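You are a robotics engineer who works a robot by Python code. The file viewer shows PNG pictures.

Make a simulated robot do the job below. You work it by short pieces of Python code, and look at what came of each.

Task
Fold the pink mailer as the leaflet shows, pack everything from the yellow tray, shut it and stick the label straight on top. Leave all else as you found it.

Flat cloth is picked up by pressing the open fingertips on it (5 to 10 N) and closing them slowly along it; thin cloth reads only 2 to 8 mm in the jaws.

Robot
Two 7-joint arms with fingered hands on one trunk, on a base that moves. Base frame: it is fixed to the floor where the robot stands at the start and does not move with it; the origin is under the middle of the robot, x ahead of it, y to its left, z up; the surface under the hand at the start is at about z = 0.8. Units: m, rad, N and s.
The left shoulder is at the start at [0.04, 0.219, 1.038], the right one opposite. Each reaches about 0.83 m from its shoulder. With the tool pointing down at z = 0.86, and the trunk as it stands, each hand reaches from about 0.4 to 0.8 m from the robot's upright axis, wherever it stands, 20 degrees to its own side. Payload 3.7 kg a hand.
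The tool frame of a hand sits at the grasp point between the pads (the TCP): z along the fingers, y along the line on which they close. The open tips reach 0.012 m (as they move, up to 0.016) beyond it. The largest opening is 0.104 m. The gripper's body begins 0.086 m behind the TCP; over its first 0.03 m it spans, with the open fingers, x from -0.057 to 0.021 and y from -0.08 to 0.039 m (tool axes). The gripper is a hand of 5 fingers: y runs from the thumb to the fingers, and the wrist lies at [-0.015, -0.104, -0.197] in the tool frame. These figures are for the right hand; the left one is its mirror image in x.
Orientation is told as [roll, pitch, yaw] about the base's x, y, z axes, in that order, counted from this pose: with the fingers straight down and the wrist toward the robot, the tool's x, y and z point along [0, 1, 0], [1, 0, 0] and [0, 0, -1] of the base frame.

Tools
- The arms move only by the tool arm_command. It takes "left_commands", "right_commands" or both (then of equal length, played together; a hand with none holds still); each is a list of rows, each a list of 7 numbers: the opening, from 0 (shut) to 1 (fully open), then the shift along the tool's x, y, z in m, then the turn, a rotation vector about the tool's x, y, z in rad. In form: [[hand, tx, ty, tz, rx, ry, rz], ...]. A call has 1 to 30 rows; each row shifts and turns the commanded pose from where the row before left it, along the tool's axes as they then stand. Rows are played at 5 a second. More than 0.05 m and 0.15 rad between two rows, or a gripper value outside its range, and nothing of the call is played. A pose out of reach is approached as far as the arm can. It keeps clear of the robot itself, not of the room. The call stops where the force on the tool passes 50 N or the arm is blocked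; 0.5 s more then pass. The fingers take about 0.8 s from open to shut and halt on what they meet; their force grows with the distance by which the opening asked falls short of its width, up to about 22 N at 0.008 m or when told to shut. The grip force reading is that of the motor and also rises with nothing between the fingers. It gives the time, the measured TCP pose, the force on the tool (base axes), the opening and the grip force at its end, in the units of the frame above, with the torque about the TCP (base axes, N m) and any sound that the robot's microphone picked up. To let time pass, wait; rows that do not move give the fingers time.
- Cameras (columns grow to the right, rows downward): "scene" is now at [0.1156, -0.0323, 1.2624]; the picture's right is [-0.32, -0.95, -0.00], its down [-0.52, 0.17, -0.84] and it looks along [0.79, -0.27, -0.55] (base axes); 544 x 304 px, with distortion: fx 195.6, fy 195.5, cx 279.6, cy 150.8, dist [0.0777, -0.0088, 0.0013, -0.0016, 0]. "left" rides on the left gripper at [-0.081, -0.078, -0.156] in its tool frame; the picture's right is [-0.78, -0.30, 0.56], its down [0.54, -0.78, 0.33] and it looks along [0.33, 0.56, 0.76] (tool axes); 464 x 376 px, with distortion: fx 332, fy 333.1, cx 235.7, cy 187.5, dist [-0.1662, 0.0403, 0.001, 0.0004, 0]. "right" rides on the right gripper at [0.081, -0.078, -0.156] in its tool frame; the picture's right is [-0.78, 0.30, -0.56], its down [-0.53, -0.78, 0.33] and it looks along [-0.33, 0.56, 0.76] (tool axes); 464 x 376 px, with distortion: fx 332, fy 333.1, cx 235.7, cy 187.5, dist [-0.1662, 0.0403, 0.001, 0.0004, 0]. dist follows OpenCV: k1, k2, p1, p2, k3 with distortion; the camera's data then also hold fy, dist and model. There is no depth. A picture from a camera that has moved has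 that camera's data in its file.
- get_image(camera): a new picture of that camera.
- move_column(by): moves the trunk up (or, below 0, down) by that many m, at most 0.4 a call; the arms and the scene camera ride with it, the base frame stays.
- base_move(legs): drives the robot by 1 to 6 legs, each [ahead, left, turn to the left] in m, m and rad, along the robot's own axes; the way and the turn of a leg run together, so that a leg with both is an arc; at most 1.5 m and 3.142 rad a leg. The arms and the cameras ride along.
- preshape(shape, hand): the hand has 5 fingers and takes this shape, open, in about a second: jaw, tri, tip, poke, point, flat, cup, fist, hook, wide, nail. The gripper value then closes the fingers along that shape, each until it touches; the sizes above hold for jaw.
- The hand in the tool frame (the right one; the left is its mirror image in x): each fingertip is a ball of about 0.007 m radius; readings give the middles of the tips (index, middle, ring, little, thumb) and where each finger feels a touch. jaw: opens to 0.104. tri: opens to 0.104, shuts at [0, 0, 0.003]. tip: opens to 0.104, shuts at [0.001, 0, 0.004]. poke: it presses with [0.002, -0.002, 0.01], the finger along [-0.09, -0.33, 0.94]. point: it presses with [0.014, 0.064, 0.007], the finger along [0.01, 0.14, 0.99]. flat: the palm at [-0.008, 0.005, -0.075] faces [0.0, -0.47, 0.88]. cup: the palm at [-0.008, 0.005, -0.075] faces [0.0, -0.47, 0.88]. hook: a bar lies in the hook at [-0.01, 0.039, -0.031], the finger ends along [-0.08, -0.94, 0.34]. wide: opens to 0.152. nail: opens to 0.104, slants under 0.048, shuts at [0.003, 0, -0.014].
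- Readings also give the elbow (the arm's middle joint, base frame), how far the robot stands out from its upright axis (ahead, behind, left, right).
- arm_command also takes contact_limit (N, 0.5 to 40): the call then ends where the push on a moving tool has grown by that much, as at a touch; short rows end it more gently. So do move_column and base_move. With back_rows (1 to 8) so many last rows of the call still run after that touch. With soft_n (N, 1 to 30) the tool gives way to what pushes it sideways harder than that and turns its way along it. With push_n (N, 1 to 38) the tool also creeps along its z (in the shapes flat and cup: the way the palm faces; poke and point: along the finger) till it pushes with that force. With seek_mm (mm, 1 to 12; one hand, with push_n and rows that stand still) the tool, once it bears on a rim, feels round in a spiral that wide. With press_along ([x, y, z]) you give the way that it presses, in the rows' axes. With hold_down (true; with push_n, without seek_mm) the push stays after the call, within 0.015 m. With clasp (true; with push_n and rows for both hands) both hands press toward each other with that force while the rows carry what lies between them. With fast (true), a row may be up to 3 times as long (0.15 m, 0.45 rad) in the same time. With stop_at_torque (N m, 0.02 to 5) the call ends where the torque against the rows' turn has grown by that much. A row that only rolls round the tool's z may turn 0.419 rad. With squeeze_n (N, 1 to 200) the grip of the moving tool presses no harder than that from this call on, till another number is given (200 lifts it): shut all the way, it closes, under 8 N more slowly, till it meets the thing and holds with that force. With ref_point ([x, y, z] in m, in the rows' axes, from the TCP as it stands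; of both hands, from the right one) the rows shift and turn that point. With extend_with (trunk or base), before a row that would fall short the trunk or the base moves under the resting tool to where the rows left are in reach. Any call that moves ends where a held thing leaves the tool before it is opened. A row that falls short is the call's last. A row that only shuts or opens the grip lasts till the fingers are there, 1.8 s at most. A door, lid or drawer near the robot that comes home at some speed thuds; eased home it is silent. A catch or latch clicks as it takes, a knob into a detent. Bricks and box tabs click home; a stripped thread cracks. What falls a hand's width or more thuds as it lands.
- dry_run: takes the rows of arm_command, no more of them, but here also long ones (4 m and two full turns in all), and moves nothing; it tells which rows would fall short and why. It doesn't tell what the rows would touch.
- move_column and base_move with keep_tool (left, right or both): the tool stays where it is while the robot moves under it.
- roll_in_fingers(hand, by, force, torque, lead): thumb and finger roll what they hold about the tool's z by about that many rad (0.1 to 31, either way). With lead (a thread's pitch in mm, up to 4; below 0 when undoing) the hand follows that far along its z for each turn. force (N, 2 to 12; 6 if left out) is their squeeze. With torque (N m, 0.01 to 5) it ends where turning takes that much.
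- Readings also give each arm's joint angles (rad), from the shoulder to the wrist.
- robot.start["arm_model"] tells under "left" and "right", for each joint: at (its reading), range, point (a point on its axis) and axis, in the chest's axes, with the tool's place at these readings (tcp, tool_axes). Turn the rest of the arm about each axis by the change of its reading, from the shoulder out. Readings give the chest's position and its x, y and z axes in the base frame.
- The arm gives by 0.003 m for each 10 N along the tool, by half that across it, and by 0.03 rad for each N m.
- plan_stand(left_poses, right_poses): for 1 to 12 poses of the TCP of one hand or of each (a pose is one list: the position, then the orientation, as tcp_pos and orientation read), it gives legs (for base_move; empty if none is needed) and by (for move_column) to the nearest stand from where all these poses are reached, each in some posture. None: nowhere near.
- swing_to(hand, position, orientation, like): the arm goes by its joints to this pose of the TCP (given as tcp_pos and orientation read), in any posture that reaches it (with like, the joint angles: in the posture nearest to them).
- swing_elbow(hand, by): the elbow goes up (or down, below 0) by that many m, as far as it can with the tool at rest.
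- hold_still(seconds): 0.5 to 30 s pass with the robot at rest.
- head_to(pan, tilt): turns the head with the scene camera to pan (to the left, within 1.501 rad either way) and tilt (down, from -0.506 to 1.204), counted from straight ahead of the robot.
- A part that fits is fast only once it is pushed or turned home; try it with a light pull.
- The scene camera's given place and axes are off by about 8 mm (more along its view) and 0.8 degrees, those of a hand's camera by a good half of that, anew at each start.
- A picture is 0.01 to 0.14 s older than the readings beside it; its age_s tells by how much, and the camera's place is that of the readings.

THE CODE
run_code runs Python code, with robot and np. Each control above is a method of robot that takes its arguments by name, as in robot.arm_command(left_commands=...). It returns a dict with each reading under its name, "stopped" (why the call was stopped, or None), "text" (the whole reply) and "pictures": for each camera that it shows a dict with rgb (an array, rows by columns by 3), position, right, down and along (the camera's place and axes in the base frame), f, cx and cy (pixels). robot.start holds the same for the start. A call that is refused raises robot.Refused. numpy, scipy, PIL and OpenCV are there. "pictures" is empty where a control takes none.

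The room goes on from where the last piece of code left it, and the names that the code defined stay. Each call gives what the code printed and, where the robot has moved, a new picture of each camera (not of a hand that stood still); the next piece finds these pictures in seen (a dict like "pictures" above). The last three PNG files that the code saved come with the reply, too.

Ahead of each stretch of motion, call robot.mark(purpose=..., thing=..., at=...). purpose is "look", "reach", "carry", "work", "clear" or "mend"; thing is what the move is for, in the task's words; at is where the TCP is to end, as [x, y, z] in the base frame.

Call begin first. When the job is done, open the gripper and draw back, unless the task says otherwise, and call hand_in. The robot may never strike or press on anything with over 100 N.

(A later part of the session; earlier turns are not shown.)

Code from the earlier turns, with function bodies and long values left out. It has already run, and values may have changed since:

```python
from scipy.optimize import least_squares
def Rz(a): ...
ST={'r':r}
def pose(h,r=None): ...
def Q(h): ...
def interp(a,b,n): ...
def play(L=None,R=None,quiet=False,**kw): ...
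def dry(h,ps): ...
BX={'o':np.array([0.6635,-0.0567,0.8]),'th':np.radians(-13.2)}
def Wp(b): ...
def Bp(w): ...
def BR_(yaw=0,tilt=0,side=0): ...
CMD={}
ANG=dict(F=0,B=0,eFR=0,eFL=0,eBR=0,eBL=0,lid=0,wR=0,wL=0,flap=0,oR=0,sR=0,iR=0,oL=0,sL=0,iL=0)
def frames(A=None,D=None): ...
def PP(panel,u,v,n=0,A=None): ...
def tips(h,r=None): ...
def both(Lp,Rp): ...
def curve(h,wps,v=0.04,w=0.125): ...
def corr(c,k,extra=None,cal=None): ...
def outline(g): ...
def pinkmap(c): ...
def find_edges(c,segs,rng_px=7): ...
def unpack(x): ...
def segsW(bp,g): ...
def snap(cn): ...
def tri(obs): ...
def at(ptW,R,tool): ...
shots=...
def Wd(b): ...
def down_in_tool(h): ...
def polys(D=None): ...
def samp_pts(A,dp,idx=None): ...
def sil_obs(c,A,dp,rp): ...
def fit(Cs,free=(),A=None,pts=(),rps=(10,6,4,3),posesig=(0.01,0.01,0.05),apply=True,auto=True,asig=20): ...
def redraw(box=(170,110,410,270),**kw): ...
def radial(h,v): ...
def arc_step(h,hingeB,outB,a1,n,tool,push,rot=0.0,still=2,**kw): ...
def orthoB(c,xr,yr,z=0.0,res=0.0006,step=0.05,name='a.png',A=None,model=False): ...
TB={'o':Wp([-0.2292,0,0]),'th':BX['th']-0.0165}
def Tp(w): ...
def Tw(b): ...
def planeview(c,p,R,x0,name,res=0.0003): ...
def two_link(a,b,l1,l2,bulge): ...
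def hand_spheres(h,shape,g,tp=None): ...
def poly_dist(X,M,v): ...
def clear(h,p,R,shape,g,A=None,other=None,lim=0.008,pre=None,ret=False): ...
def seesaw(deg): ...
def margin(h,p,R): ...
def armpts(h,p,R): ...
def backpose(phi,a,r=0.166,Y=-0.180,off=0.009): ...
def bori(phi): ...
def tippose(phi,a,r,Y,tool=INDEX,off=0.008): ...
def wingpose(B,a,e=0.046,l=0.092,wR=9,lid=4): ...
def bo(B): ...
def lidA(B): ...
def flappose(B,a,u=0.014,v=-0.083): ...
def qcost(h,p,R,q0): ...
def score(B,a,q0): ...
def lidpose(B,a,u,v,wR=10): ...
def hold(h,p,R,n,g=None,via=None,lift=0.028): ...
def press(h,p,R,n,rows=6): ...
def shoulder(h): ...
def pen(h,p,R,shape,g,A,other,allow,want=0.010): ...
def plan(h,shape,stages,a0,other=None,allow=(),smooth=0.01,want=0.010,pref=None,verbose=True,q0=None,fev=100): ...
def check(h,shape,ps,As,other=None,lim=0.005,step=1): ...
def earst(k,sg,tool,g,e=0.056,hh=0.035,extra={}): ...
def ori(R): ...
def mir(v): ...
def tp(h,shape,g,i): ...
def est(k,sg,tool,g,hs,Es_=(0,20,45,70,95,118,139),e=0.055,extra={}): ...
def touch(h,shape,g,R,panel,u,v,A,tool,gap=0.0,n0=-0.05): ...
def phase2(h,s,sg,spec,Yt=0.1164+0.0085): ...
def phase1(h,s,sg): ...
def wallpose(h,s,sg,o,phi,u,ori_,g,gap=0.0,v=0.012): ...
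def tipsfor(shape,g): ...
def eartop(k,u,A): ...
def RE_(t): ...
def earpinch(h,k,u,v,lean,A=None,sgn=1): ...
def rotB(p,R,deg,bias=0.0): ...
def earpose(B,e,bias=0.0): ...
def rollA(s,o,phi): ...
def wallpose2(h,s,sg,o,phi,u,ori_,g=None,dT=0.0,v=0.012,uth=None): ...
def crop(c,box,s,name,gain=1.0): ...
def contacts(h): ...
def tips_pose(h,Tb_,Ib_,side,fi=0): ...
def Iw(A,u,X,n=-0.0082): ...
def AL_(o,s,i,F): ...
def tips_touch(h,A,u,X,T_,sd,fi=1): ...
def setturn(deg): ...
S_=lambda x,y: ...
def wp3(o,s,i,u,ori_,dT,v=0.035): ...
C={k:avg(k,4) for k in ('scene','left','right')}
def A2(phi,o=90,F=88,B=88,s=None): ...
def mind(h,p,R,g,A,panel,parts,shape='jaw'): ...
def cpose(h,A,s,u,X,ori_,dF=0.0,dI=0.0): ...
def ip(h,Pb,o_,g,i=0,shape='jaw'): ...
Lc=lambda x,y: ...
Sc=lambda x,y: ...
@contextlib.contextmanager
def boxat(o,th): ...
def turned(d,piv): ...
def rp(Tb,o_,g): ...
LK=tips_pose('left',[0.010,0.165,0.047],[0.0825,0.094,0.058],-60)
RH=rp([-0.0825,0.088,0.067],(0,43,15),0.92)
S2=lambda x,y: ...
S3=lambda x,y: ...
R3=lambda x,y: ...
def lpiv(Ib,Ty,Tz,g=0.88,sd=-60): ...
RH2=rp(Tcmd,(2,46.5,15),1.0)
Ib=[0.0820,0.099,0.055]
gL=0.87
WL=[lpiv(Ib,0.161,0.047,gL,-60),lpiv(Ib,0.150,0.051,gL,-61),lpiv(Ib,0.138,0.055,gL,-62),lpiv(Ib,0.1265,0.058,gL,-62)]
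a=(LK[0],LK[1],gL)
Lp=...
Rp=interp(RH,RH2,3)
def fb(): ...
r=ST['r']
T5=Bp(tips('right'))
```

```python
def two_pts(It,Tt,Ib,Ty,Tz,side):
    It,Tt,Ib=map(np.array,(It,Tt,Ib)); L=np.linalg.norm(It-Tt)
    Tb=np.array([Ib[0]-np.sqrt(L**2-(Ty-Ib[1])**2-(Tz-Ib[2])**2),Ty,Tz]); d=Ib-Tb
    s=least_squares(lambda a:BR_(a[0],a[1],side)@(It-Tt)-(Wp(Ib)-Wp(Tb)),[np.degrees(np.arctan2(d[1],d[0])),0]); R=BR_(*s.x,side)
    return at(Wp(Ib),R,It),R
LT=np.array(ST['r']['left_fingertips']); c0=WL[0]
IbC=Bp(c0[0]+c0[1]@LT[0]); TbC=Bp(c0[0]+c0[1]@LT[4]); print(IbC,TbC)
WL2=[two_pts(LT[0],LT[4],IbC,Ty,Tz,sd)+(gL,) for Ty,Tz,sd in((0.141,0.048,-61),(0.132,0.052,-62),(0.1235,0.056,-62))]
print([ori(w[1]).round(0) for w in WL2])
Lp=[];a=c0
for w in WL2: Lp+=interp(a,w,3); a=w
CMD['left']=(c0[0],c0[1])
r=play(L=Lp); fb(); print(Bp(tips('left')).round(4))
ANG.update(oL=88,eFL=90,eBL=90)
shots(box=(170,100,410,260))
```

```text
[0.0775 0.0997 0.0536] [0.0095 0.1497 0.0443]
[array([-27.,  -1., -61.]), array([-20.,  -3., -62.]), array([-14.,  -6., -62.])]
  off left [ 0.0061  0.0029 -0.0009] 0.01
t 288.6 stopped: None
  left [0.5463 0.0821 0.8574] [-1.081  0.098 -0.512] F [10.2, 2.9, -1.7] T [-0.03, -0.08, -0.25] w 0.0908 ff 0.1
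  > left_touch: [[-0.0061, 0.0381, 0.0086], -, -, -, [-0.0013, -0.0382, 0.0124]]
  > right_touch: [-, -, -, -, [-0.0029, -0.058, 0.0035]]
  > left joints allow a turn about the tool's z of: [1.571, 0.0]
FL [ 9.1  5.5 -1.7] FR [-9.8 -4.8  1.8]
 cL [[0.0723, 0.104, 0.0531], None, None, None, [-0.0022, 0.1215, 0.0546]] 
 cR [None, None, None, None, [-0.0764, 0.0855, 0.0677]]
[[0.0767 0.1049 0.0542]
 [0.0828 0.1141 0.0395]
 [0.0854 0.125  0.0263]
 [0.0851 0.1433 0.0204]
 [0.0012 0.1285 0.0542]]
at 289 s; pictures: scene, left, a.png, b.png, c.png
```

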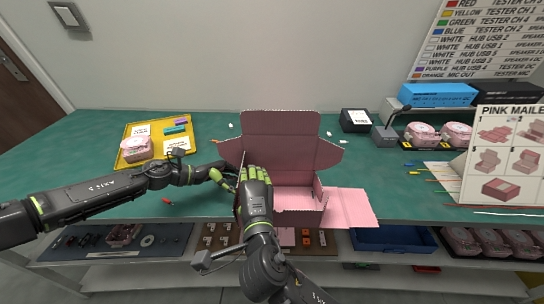

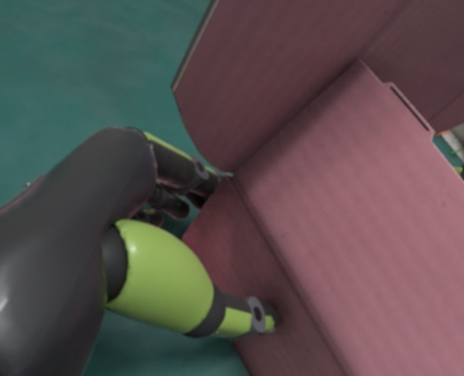

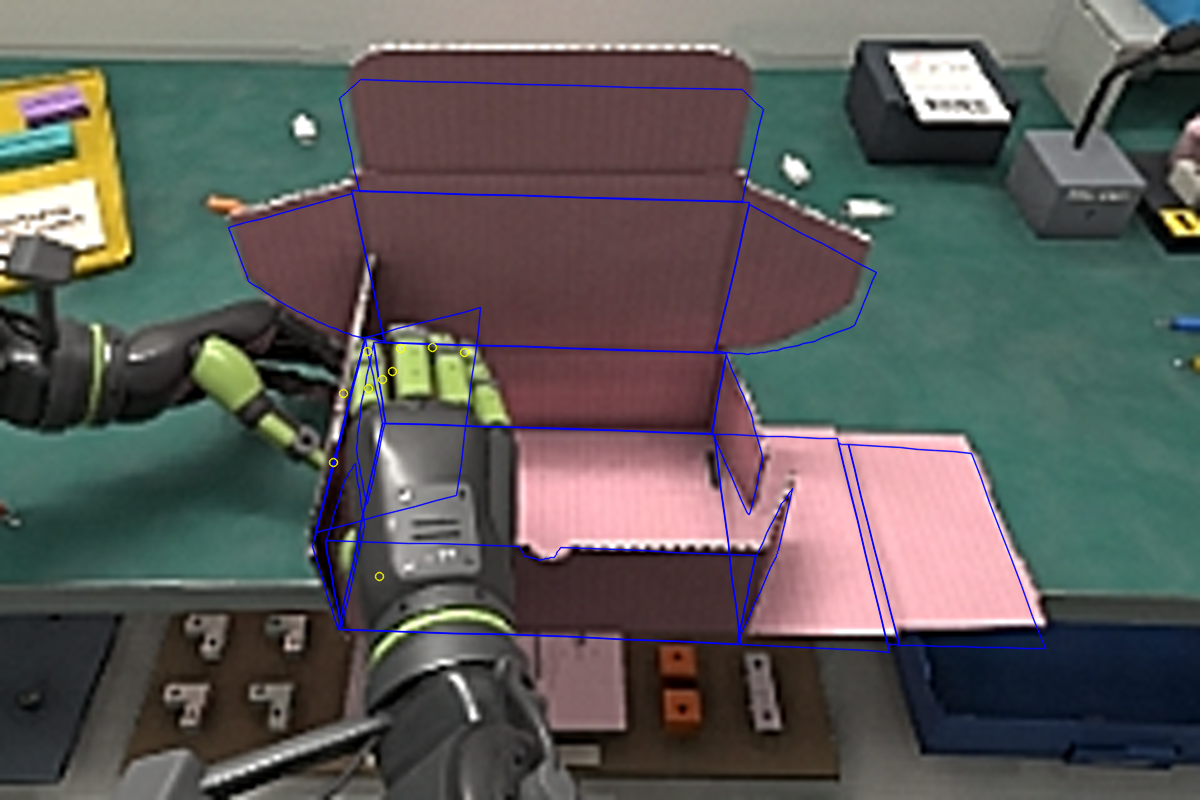

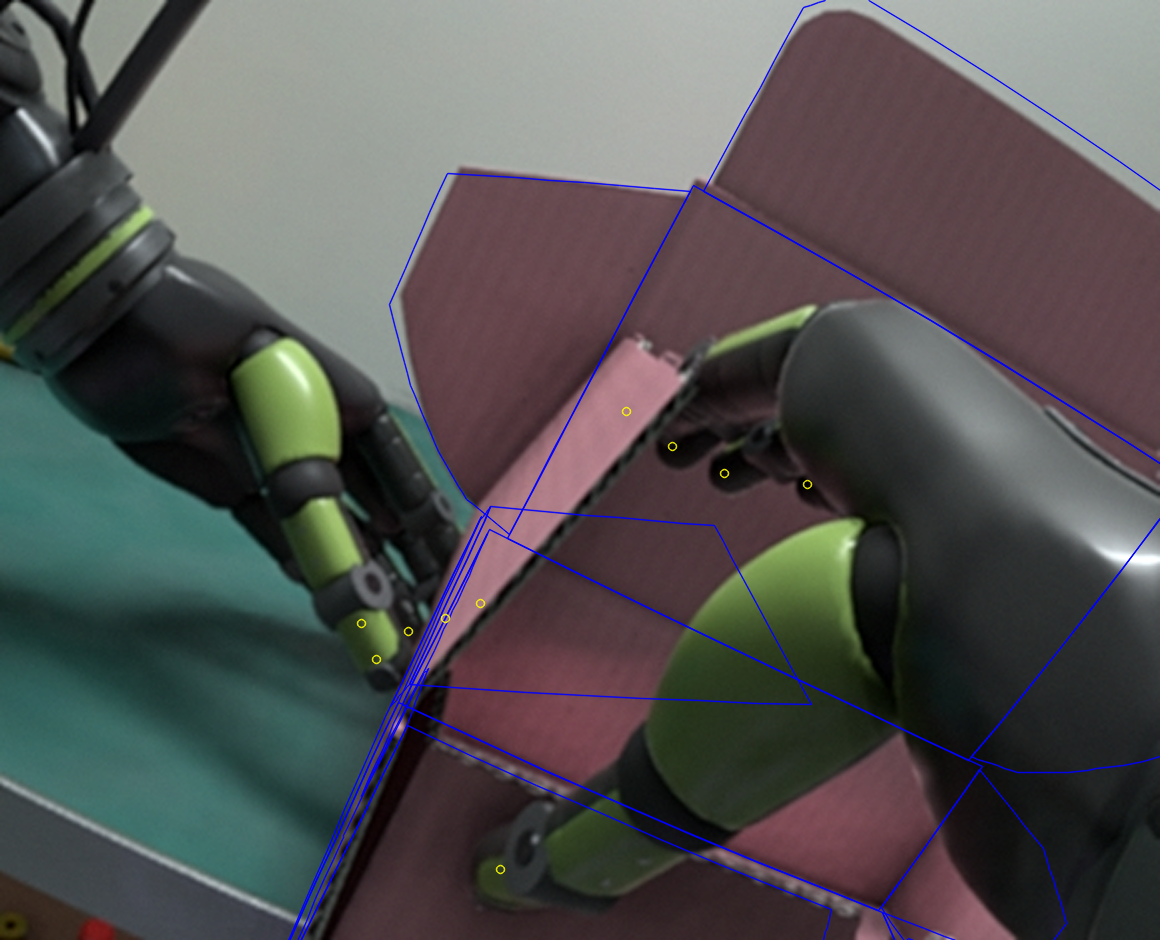

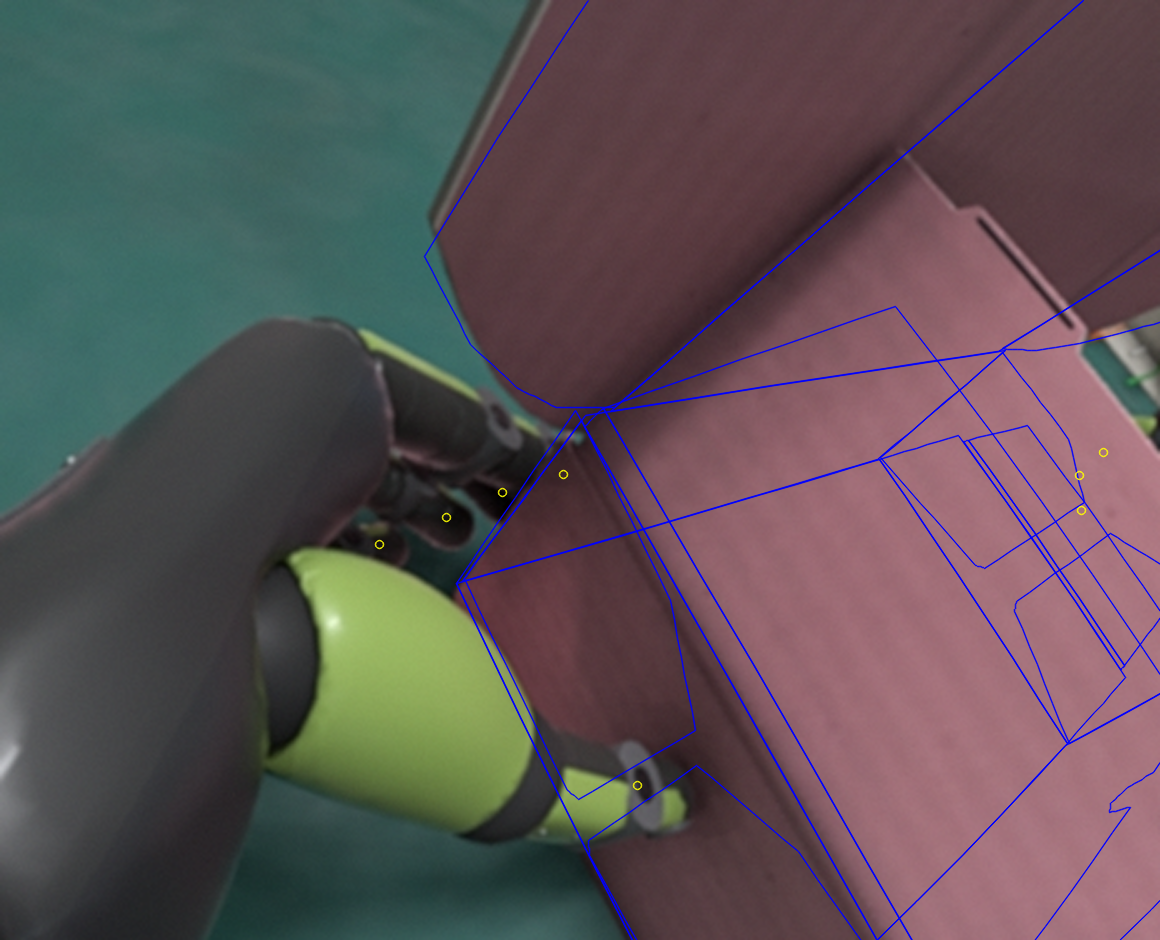

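```python
pts=[(C['scene'],'lid',(0.142,0.107),S2(357,178)),(C['scene'],'lid',(0.142,-0.107),S2(742,172)),(C['scene'],'B',(0.0813,-0.1145),S2(727,347)),(C['scene'],'B',(0,-0.1145),S2(714,428)),(C['scene'],'F',(0,0.1145),S2(745,635)),(C['scene'],'F',(0.0813,0.1145),S2(765,550)),(C['scene'],'iL',(0.082,-0.0685),S2(373,257)),(C['scene'],'oR',(0.0834,-0.0759),S2(893,633)),(C['scene'],'oR',(0.0834,0.0759),S2(838,428)),
(C['right'],'lid',(0.142,0.107),Lc(696,180)),(C['right'],'wL',(0.074,-0.109),Lc(460,167)),(C['right'],'wL',(0.074,-0.06),Lc(402,295)),(C['right'],'iL',(0.082,-0.0685),Lc(632,340)),(C['right'],'iL',(0.082,0.0685),Lc(690,375)),(C['right'],'F',(0.0813,-0.1145),Lc(437,740)),(C['right'],'oL',(0.0834,0.0759),Lc(400,725)),
(C['left'],'iL',(0.082,-0.0685),Lc(900,150)),(C['left'],'wL',(0.074,-0.06),Lc(432,218)),(C['left'],'oL',(0,-0.0759),Lc(457,597))]
ANG.update(sL=8,iL=10,oL=85)
fit(list(C.values()),['oL','iL','F','B','lid','wL'],pts=pts,auto=False)
print(Bp(PP('iL',0.082,-0.0685)),np.linalg.inv(frames()['lid'])@np.r_[Bp(PP('iL',0.082,-0.0685)),1],np.degrees(BX['th']-TB['th']))
print(Bp(tips('left')).round(4)); print(Bp(tips('right')).round(4))
crop(C['left'],(300,20,440,140),9,'c.png',1.4); crop(C['right'],(200,90,320,210),9,'b.png',1.5)
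```

```text
n [] rms 3.71 shift(box axes) [ 0.0013 -0.0047] turn 1.81 {'oL': (np.float64(83.8), np.float64(0.8)), 'iL': (np.float64(13.4), np.float64(1.7)), 'F': (np.float64(95.1), np.float64(1.2)), 'B': (np.float64(91.0), np.float64(1.1)), 'lid': (np.float64(2.6), np.float64(1.8)), 'wL': (np.float64(-4.8), np.float64(1.0))}
[0.0685 0.104  0.1707] [0.0886 0.104  0.0003 1.    ] -0.05407513828868073
[[0.0789 0.1072 0.0542]
 [0.0853 0.1162 0.0395]
 [0.0881 0.127  0.0263]
 [0.0884 0.1453 0.0204]
 [0.0042 0.1331 0.0542]]
[[ 0.0045  0.1019  0.1523]
 [ 0.0093  0.0851  0.1491]
 [ 0.0106  0.0675  0.149 ]
 [-0.0017  0.0487  0.158 ]
 [-0.0796  0.0925  0.0678]]
at 289 s; pictures: c.png, b.png
```

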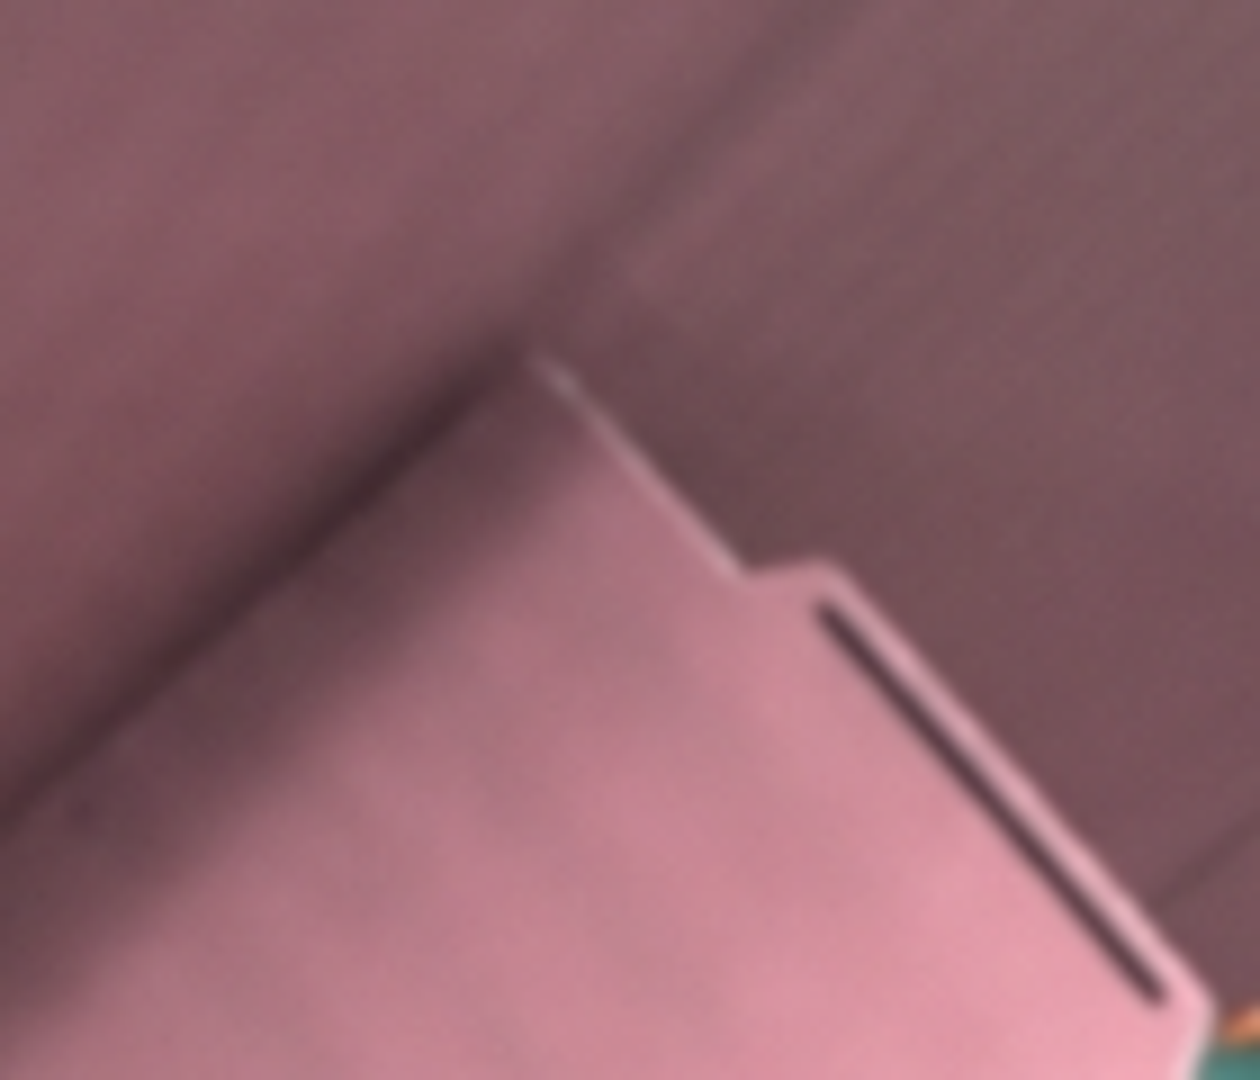

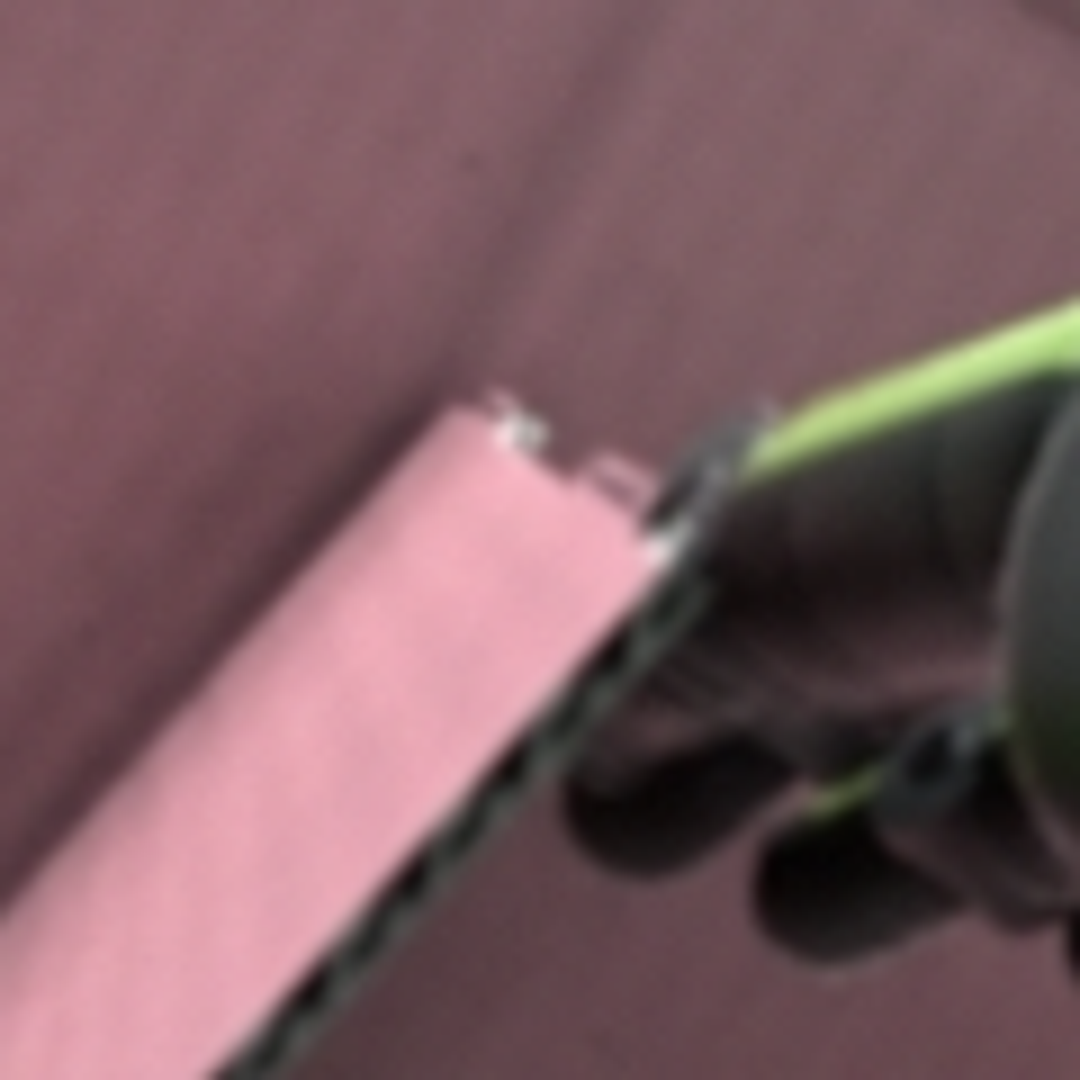

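```python
r=ST['r']; p,R=pose('right'); F=np.array(r['right_force']); Tq=np.array(r['right_torque']); rt=R@np.array([-0.003,-0.058,0.0035]); ri=R@np.array([0.012,0.057,-0.005])
print(F,Tq,np.cross(rt,F))
ey=Rz(BX['th'])@[0,1,0]
res=lambda f:Tq-np.cross(rt,F-f*ey)-np.cross(ri,f*ey)
s=least_squares(lambda x:res(x[0]),[0]); print('index force along box Y',s.x,s.fun)
print(clear('right',p,R,'jaw',1.0,lim=0.006))
for yaw,tilt,sd in((-10,45,25),(-20,42,35),(-31,37,45),(-36,34,50)):
    w=rp([-0.0796,0.0925,0.0678],(yaw,tilt,sd),1.0); T5=Bp(np.array([w[0]+w[1]@tp('right','jaw',1.0,i) for i in range(4)]))
    print(yaw,margin('right',w[0],w[1]),T5[:2].round(3).tolist(),np.hypot(T5[:,1]-0.119,T5[:,2]-0.089).round(3),clear('right',w[0],w[1],'jaw',1.0,A={'iL':50},lim=0.006))
```

```text
[-10.7  -2.1   1.8] [-0.09  0.55  0.16] [-0.0809  0.5393  0.1485]
index force along box Y [0.1393] [0.0031 0.0078 0.0014]
index3/iL+ -1, thumb3/F- -1, index2/iL+ -1, index1/iL+ 0
-10 0.40 [[0.003, 0.084, 0.153], [0.006, 0.068, 0.147]] [0.073 0.077 0.089 0.11 ] middle3/iL- 1, thumb3/F- 1, ring3/iL+ 3, middle2/iL- 4
-20 0.39 [[0.004, 0.068, 0.149], [0.006, 0.053, 0.142]] [0.079 0.084 0.096 0.117] middle3/iL+ 0, thumb3/F- 1, index3/iL- 2, middle2/iL+ 5, index2/iL- 5
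-31 0.36 [[0.003, 0.049, 0.142], [0.003, 0.035, 0.132]] [0.088 0.094 0.106 0.126] thumb3/F- 1, index3/iL+ 4
-36 0.36 [[0.001, 0.04, 0.138], [0.001, 0.027, 0.126]] [0.093 0.099 0.111 0.131] thumb3/F- 1
at 289 s; pictures: none, as the robot has not moved
```

```python
TW=RH2[0]+RH2[1]@tp('right','jaw',1.0,4); print(Bp(TW))
def rw(o_,d=(0,0,0),g=1.0):
    R=BR_(*o_); return (at(TW+Wd(d),R,tp('right','jaw',g,4)),R,g)
for o_ in((-36,44,45),(-36,44,55),(-40,42,55)):
    w=rw(o_,(-0.0035,0,0)); T5=Bp(np.array([w[0]+w[1]@tp('right','jaw',1.0,i) for i in range(4)]))
    print(o_,margin('right',w[0],w[1]),T5.round(3).tolist(),np.hypot(T5[:,1]-0.1164,T5[:,2]).round(3),clear('right',w[0],w[1],'jaw',1.0,A={'iL':50,'oL':90},lim=0.008))
RH3=rw((-36,44,48))
dry('right',interp(RH2,RH3,6));
```

```text
[-0.0742  0.0968  0.067 ]
(-36, 44, 45) 0.25 [[-0.008, 0.052, 0.152], [-0.007, 0.038, 0.143], [-0.01, 0.022, 0.138], [-0.026, 0.003, 0.14]] [0.165 0.163 0.167 0.181] thumb3/F- -1, middle3/iL- 4, middle2/iL- 8
(-36, 44, 55) 0.48 [[-0.008, 0.052, 0.153], [-0.005, 0.039, 0.142], [-0.006, 0.023, 0.135], [-0.019, 0.002, 0.135]] [0.166 0.162 0.164 0.177] thumb3/F- -1, middle3/iL- 2, middle2/iL- 7
(-40, 42, 55) 0.42 [[-0.009, 0.045, 0.15], [-0.008, 0.032, 0.139], [-0.01, 0.017, 0.132], [-0.024, -0.003, 0.131]] [0.166 0.163 0.165 0.177] thumb3/F- -1, middle3/iL+ 7, index3/iL- 7
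right every row is in reach
right fingertips at the last pose, as now bent (base frame): [[0.486, 0.022, 0.952], [0.485, 0.006, 0.946], [0.479, -0.009, 0.939], [0.459, -0.023, 0.938], [0.431, 0.08, 0.87]]
at 291 s; pictures: scene
```

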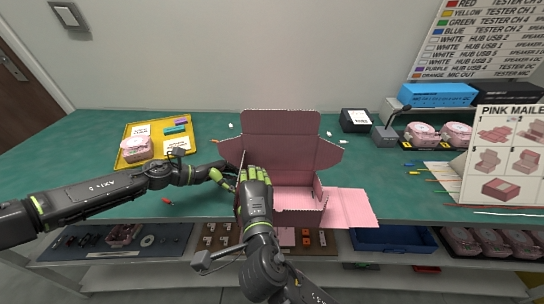

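```python
sh=lambda w,d:(w[0]+Wd(d),w[1],w[2])
RH3=rw((-38,44,50),(-0.003,-0.002,0))
Lp=interp(WL2[2],WL2[1],2)+interp(WL2[1],WL2[0],2)+interp(WL2[0],sh(c0,(0.002,0,0)),2)+interp(sh(c0,(0.002,0,0)),sh(c0,(0.012,0,0)),3)
Rp=[RH2,RH2]+interp(RH2,RH3,7)
CMD['left']=WL2[2][:2]; CMD['right']=RH2[:2]
robot.mark(purpose='mend',thing='left inner wall of the pink mailer, caught in the lid crease',at=Lp[-1][0].tolist())
r=play(L=Lp,R=Rp); fb(); print(Bp(tips('left')).round(4)); LCUR=Lp[-1]
ANG.update(oL=60,iL=48,B=87,F=90,eFL=86,eBL=86)
shots(box=(170,100,410,260))
```

```text
t 293.8 stopped: None
  left [0.5649 0.0864 0.8517] [-1.045 -0.034 -0.854] F [2.6, -1.6, 1.6] T [-0.03, 0.0, 0.03] w 0.0892 ff 0.1
  right [0.4483 0.0438 0.9112] [ 0.864 -0.765 -0.892] F [-4.4, 0.7, -0.2] T [0.06, 0.16, 0.12] w 0.0929 ff 0.0
  > left_touch: [[-0.007, 0.0296, 0.0099], -, -, -, -]
  > right_touch: [-, -, -, -, [-0.0005, -0.0539, 0.0058]]
  > left joints allow a turn about the tool's z of: [0.524, -0.349]
  > right joints allow a turn about the tool's z of: [0.175, -3.491]
FL [ 2.9 -1.   1.6] FR [-4.4 -0.3 -0.2]
 cL [[0.0748, 0.1085, 0.0519], None, None, None, None] 
 cR [None, None, None, None, [-0.0718, 0.0921, 0.069]]
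[[0.0807 0.1087 0.0521]
 [0.0978 0.1097 0.04  ]
 [0.1058 0.1183 0.0274]
 [0.113  0.1352 0.0216]
 [0.0265 0.1525 0.0444]]
at 295 s; pictures: scene, right, left, a.png, b.png, c.png
```

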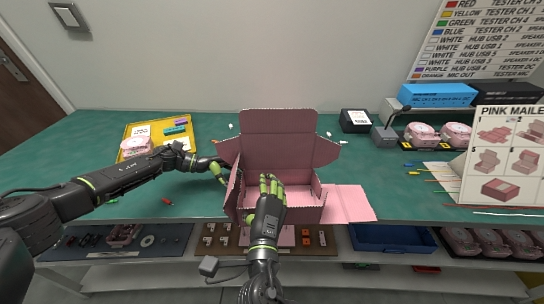

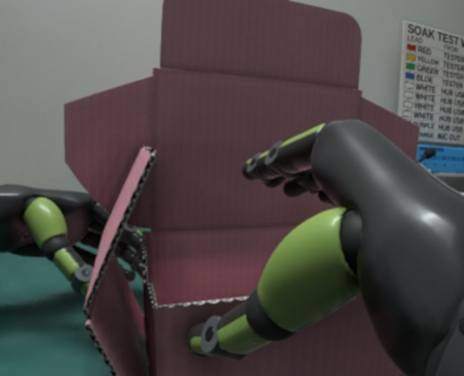

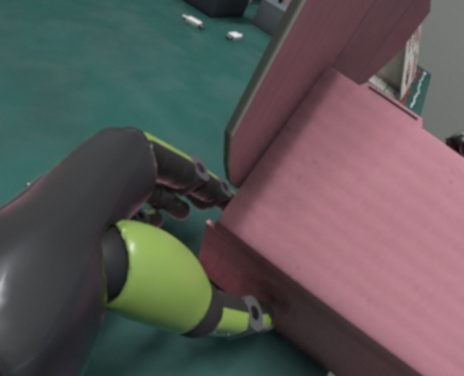

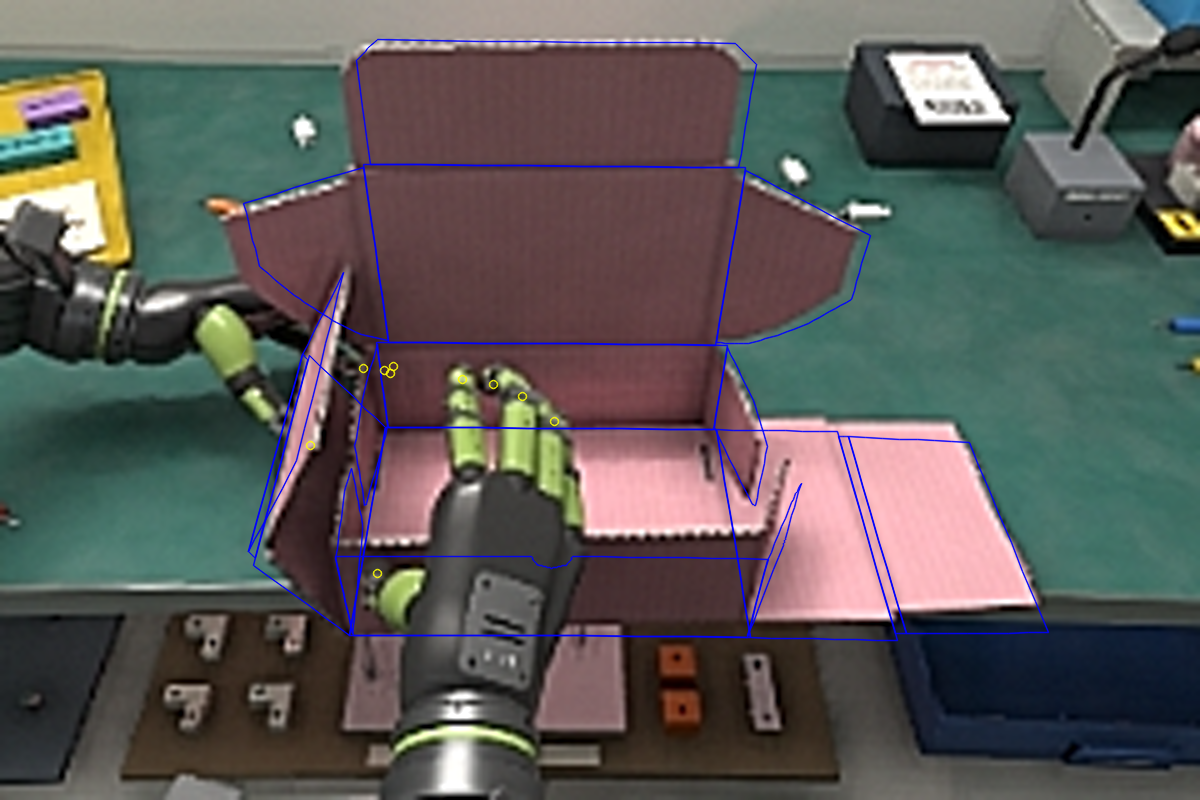

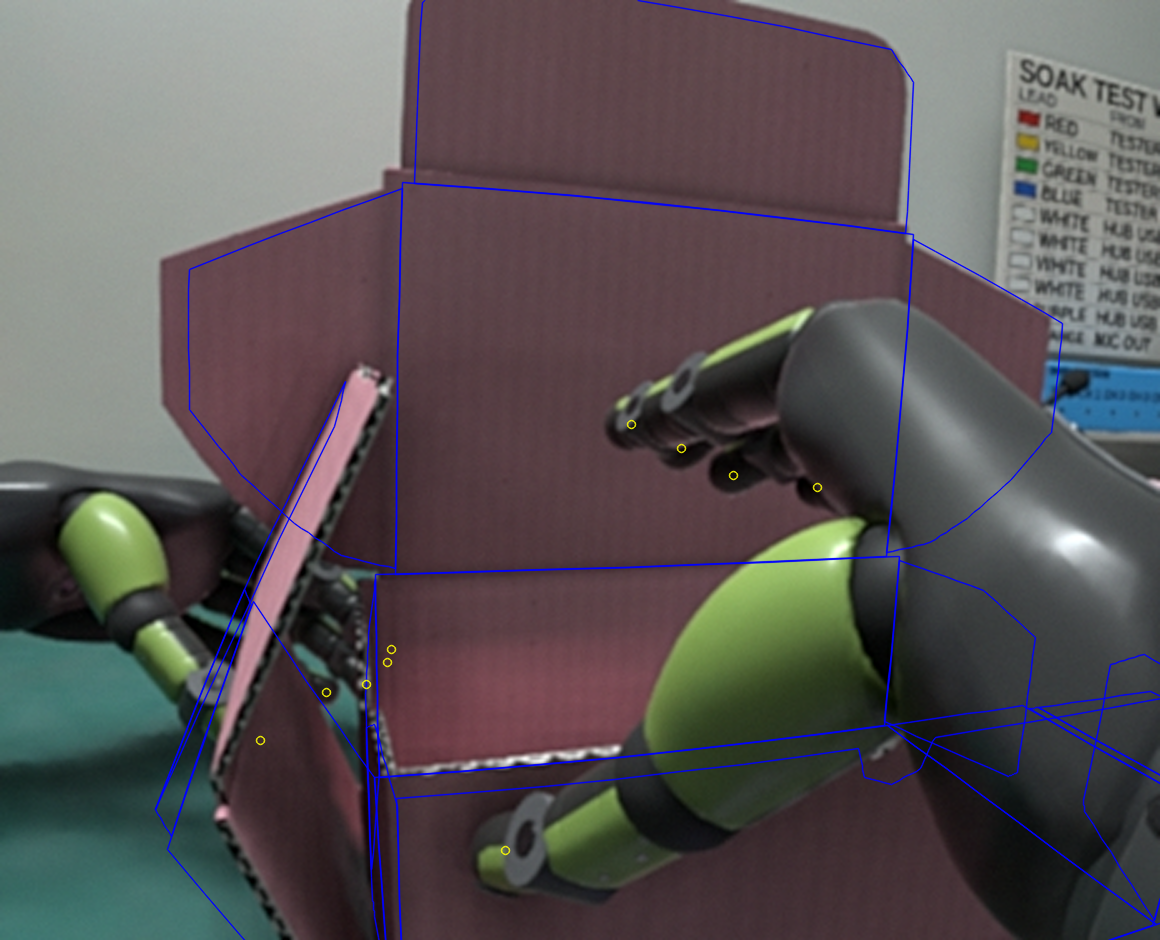

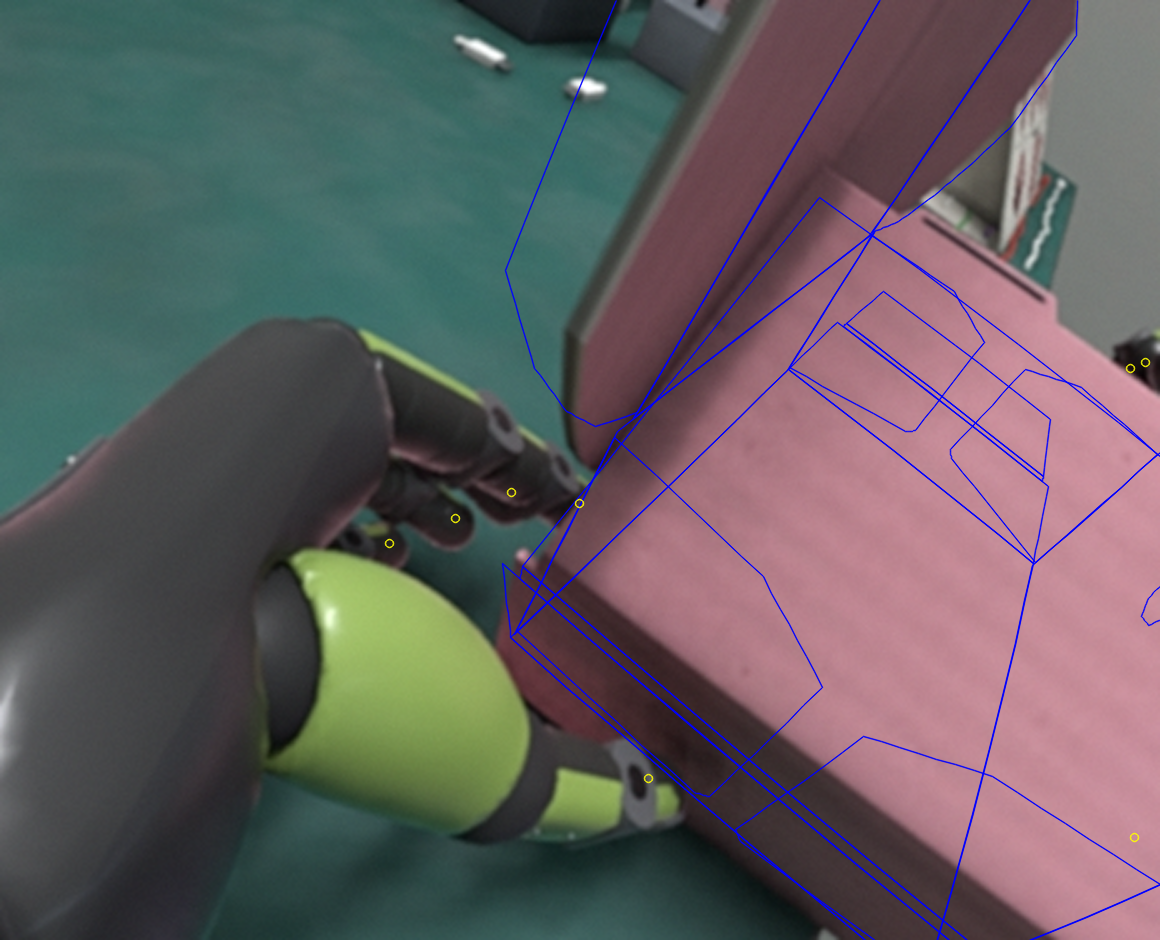

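```python
pts=[(C['scene'],'lid',(0.142,0.107),S2(358,170)),(C['scene'],'lid',(0.142,-0.107),S2(735,170)),(C['scene'],'B',(0,-0.1145),S2(705,421)),(C['scene'],'F',(0,0.1145),S2(738,622)),(C['scene'],'F',(0.0813,0.1145),S2(757,533)),(C['scene'],'F',(0.0813,-0.1145),S2(338,543)),(C['scene'],'oR',(0.0834,-0.0759),S2(886,620)),(C['scene'],'oR',(0.0834,0.0759),S2(822,418)),
(C['right'],'lid',(0.142,0.107),Lc(385,171)),(C['right'],'iL',(0.082,0.0685),Lc(388,385)),(C['right'],'F',(0.0813,-0.1145),Lc(395,772)),(C['right'],'B',(0.0813,0.1145),Lc(360,577)),(C['right'],'oL',(0.0834,0.0759),Lc(220,817)),
(C['left'],'iL',(0.082,-0.0685),Lc(828,168)),(C['left'],'oL',(0.0834,-0.0759),Lc(523,555))]
ANG['wL']=0
fit(list(C.values()),['oL','iL','F','B','lid'],pts=pts,auto=False)
print(np.degrees(BX['th']-TB['th']),Tp(BX['o'])); print(Bp(tips('left')).round(4)); print(Bp(tips('right')).round(4))
for Ib,Ty,Tz in(([0.095,0.100,0.055],0.148,0.05),([0.082,0.100,0.055],0.146,0.05),([0.082,0.100,0.055],0.135,0.054),([0.082,0.100,0.055],0.126,0.056)):
    w=lpiv(Ib,Ty,Tz,0.95,-62); print(ori(w[1]).round(0),margin('left',w[0],w[1]),clear('left',w[0],w[1],'jaw',0.95,A={'B':90,'oL':90 if Ty<0.13 else 80 if Ty<0.14 else 68},lim=0.003))
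```

```text
n [] rms 3.36 shift(box axes) [0.0047 0.0025] turn 1.84 {'oL': (np.float64(67.1), np.float64(0.6)), 'iL': (np.float64(40.8), np.float64(1.1)), 'F': (np.float64(94.6), np.float64(0.8)), 'B': (np.float64(91.0), np.float64(1.6)), 'lid': (np.float64(0.7), np.float64(2.5))}
1.7901672943093088 [ 0.0471 -0.0097  0.    ]
[[0.0794 0.1037 0.0521]
 [0.0965 0.1042 0.04  ]
 [0.1048 0.1125 0.0274]
 [0.1125 0.1291 0.0216]
 [0.0266 0.1492 0.0444]]
[[-0.0147  0.0468  0.149 ]
 [-0.0124  0.0305  0.1421]
 [-0.0151  0.0146  0.1347]
 [-0.0325 -0.0022  0.1343]
 [-0.08    0.0932  0.0696]]
[-23.   0. -62.] 0.96 thumb3/oL- 3
[-22.   0. -62.] 1.01 index1/oL+ -3, index3/B- -2, index2/B- -1, index2/eBL- -1, index1/oL- -1, index3/eBL- 0, index3/eBL+ 0, thumb3/oL- 1, middle3/B- 1, index1/sL- 1, index1/sL+ 1, index1/iL- 1, middle3/eBL- 2, index1/iL+ 2, middle3/eBL+ 2, index2/oL+ 3
[-16.  -2. -62.] 0.91 index2/oL- -4, index2/oL+ -4, index1/oL- -3, index2/B- -2, index2/eBL- -2, index3/B- -2, index3/eBL- -1, index3/eBL+ -0, middle3/B- -0, middle2/oL+ 0, middle3/eBL- 0, middle2/oL- 0, thumb3/oL- 1, middle3/eBL+ 1, middle3/oL+ 1, index1/sL- 2
[-11.  -3. -62.] 0.83 index2/oL- -4, index2/B- -3, index2/eBL- -3, index2/oL+ -3, index3/B- -2, index3/eBL- -2, index3/oL+ -2, index3/eBL+ -1, middle3/B- -1, middle3/eBL- -1, middle3/oL+ -1, middle3/oL- -1, middle3/eBL+ -0, thumb3/eFL- 0, middle2/oL- 0, thumb3/oL- 1, ring3/oL- 2, middle2/B- 2, middle2/eBL- 2, ring3/B- 2, ring3/eBL- 2
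at 295 s; pictures: none, as the robot has not moved
```

```python
L1=sh(LCUR,(0.0115,-0.005,0.001)); CMD['left']=LCUR[:2]
r=play(L=interp(LCUR,L1,3)); LCUR=L1; fb(); print(Bp(tips('left')).round(4),r['left_fingertips'])
shots(box=(170,100,410,260),cams=('scene','right','left'))
```

```text
t 297.6 stopped: None
  left [0.5744 0.0797 0.8522] [-1.045 -0.033 -0.859] F [-1.0, 0.2, 0.0] T [0.02, 0.03, -0.03] w 0.0891 ff 0.0
  > left_touch: [[-0.0065, 0.0279, 0.0102], -, -, -, [-0.0047, -0.0333, 0.0088]]
  > right_touch: [-, -, -, -, [0.0004, -0.0522, 0.0063]]
  > left joints allow a turn about the tool's z of: [0.524, -0.349]
FL [-1. -0.  0.] FR [-0.4 -0.1 -0.8]
 cL [[0.0826, 0.0999, 0.0517], None, None, None, [0.0355, 0.1389, 0.0488]] 
 cR [None, None, None, None, [-0.0713, 0.0927, 0.0711]]
[[0.0878 0.1001 0.0515]
 [0.107  0.0993 0.0405]
 [0.1153 0.1076 0.0278]
 [0.1231 0.1242 0.022 ]
 [0.0358 0.1449 0.0453]] [[-0.0046, 0.0319, 0.0075], [0.011, 0.0472, 0.0037], [0.0278, 0.0483, 0.0], [0.0417, 0.0442, -0.0126], [0.0007, -0.0368, 0.0062]]
at 298 s; pictures: scene, left, a.png, b.png, c.png
```

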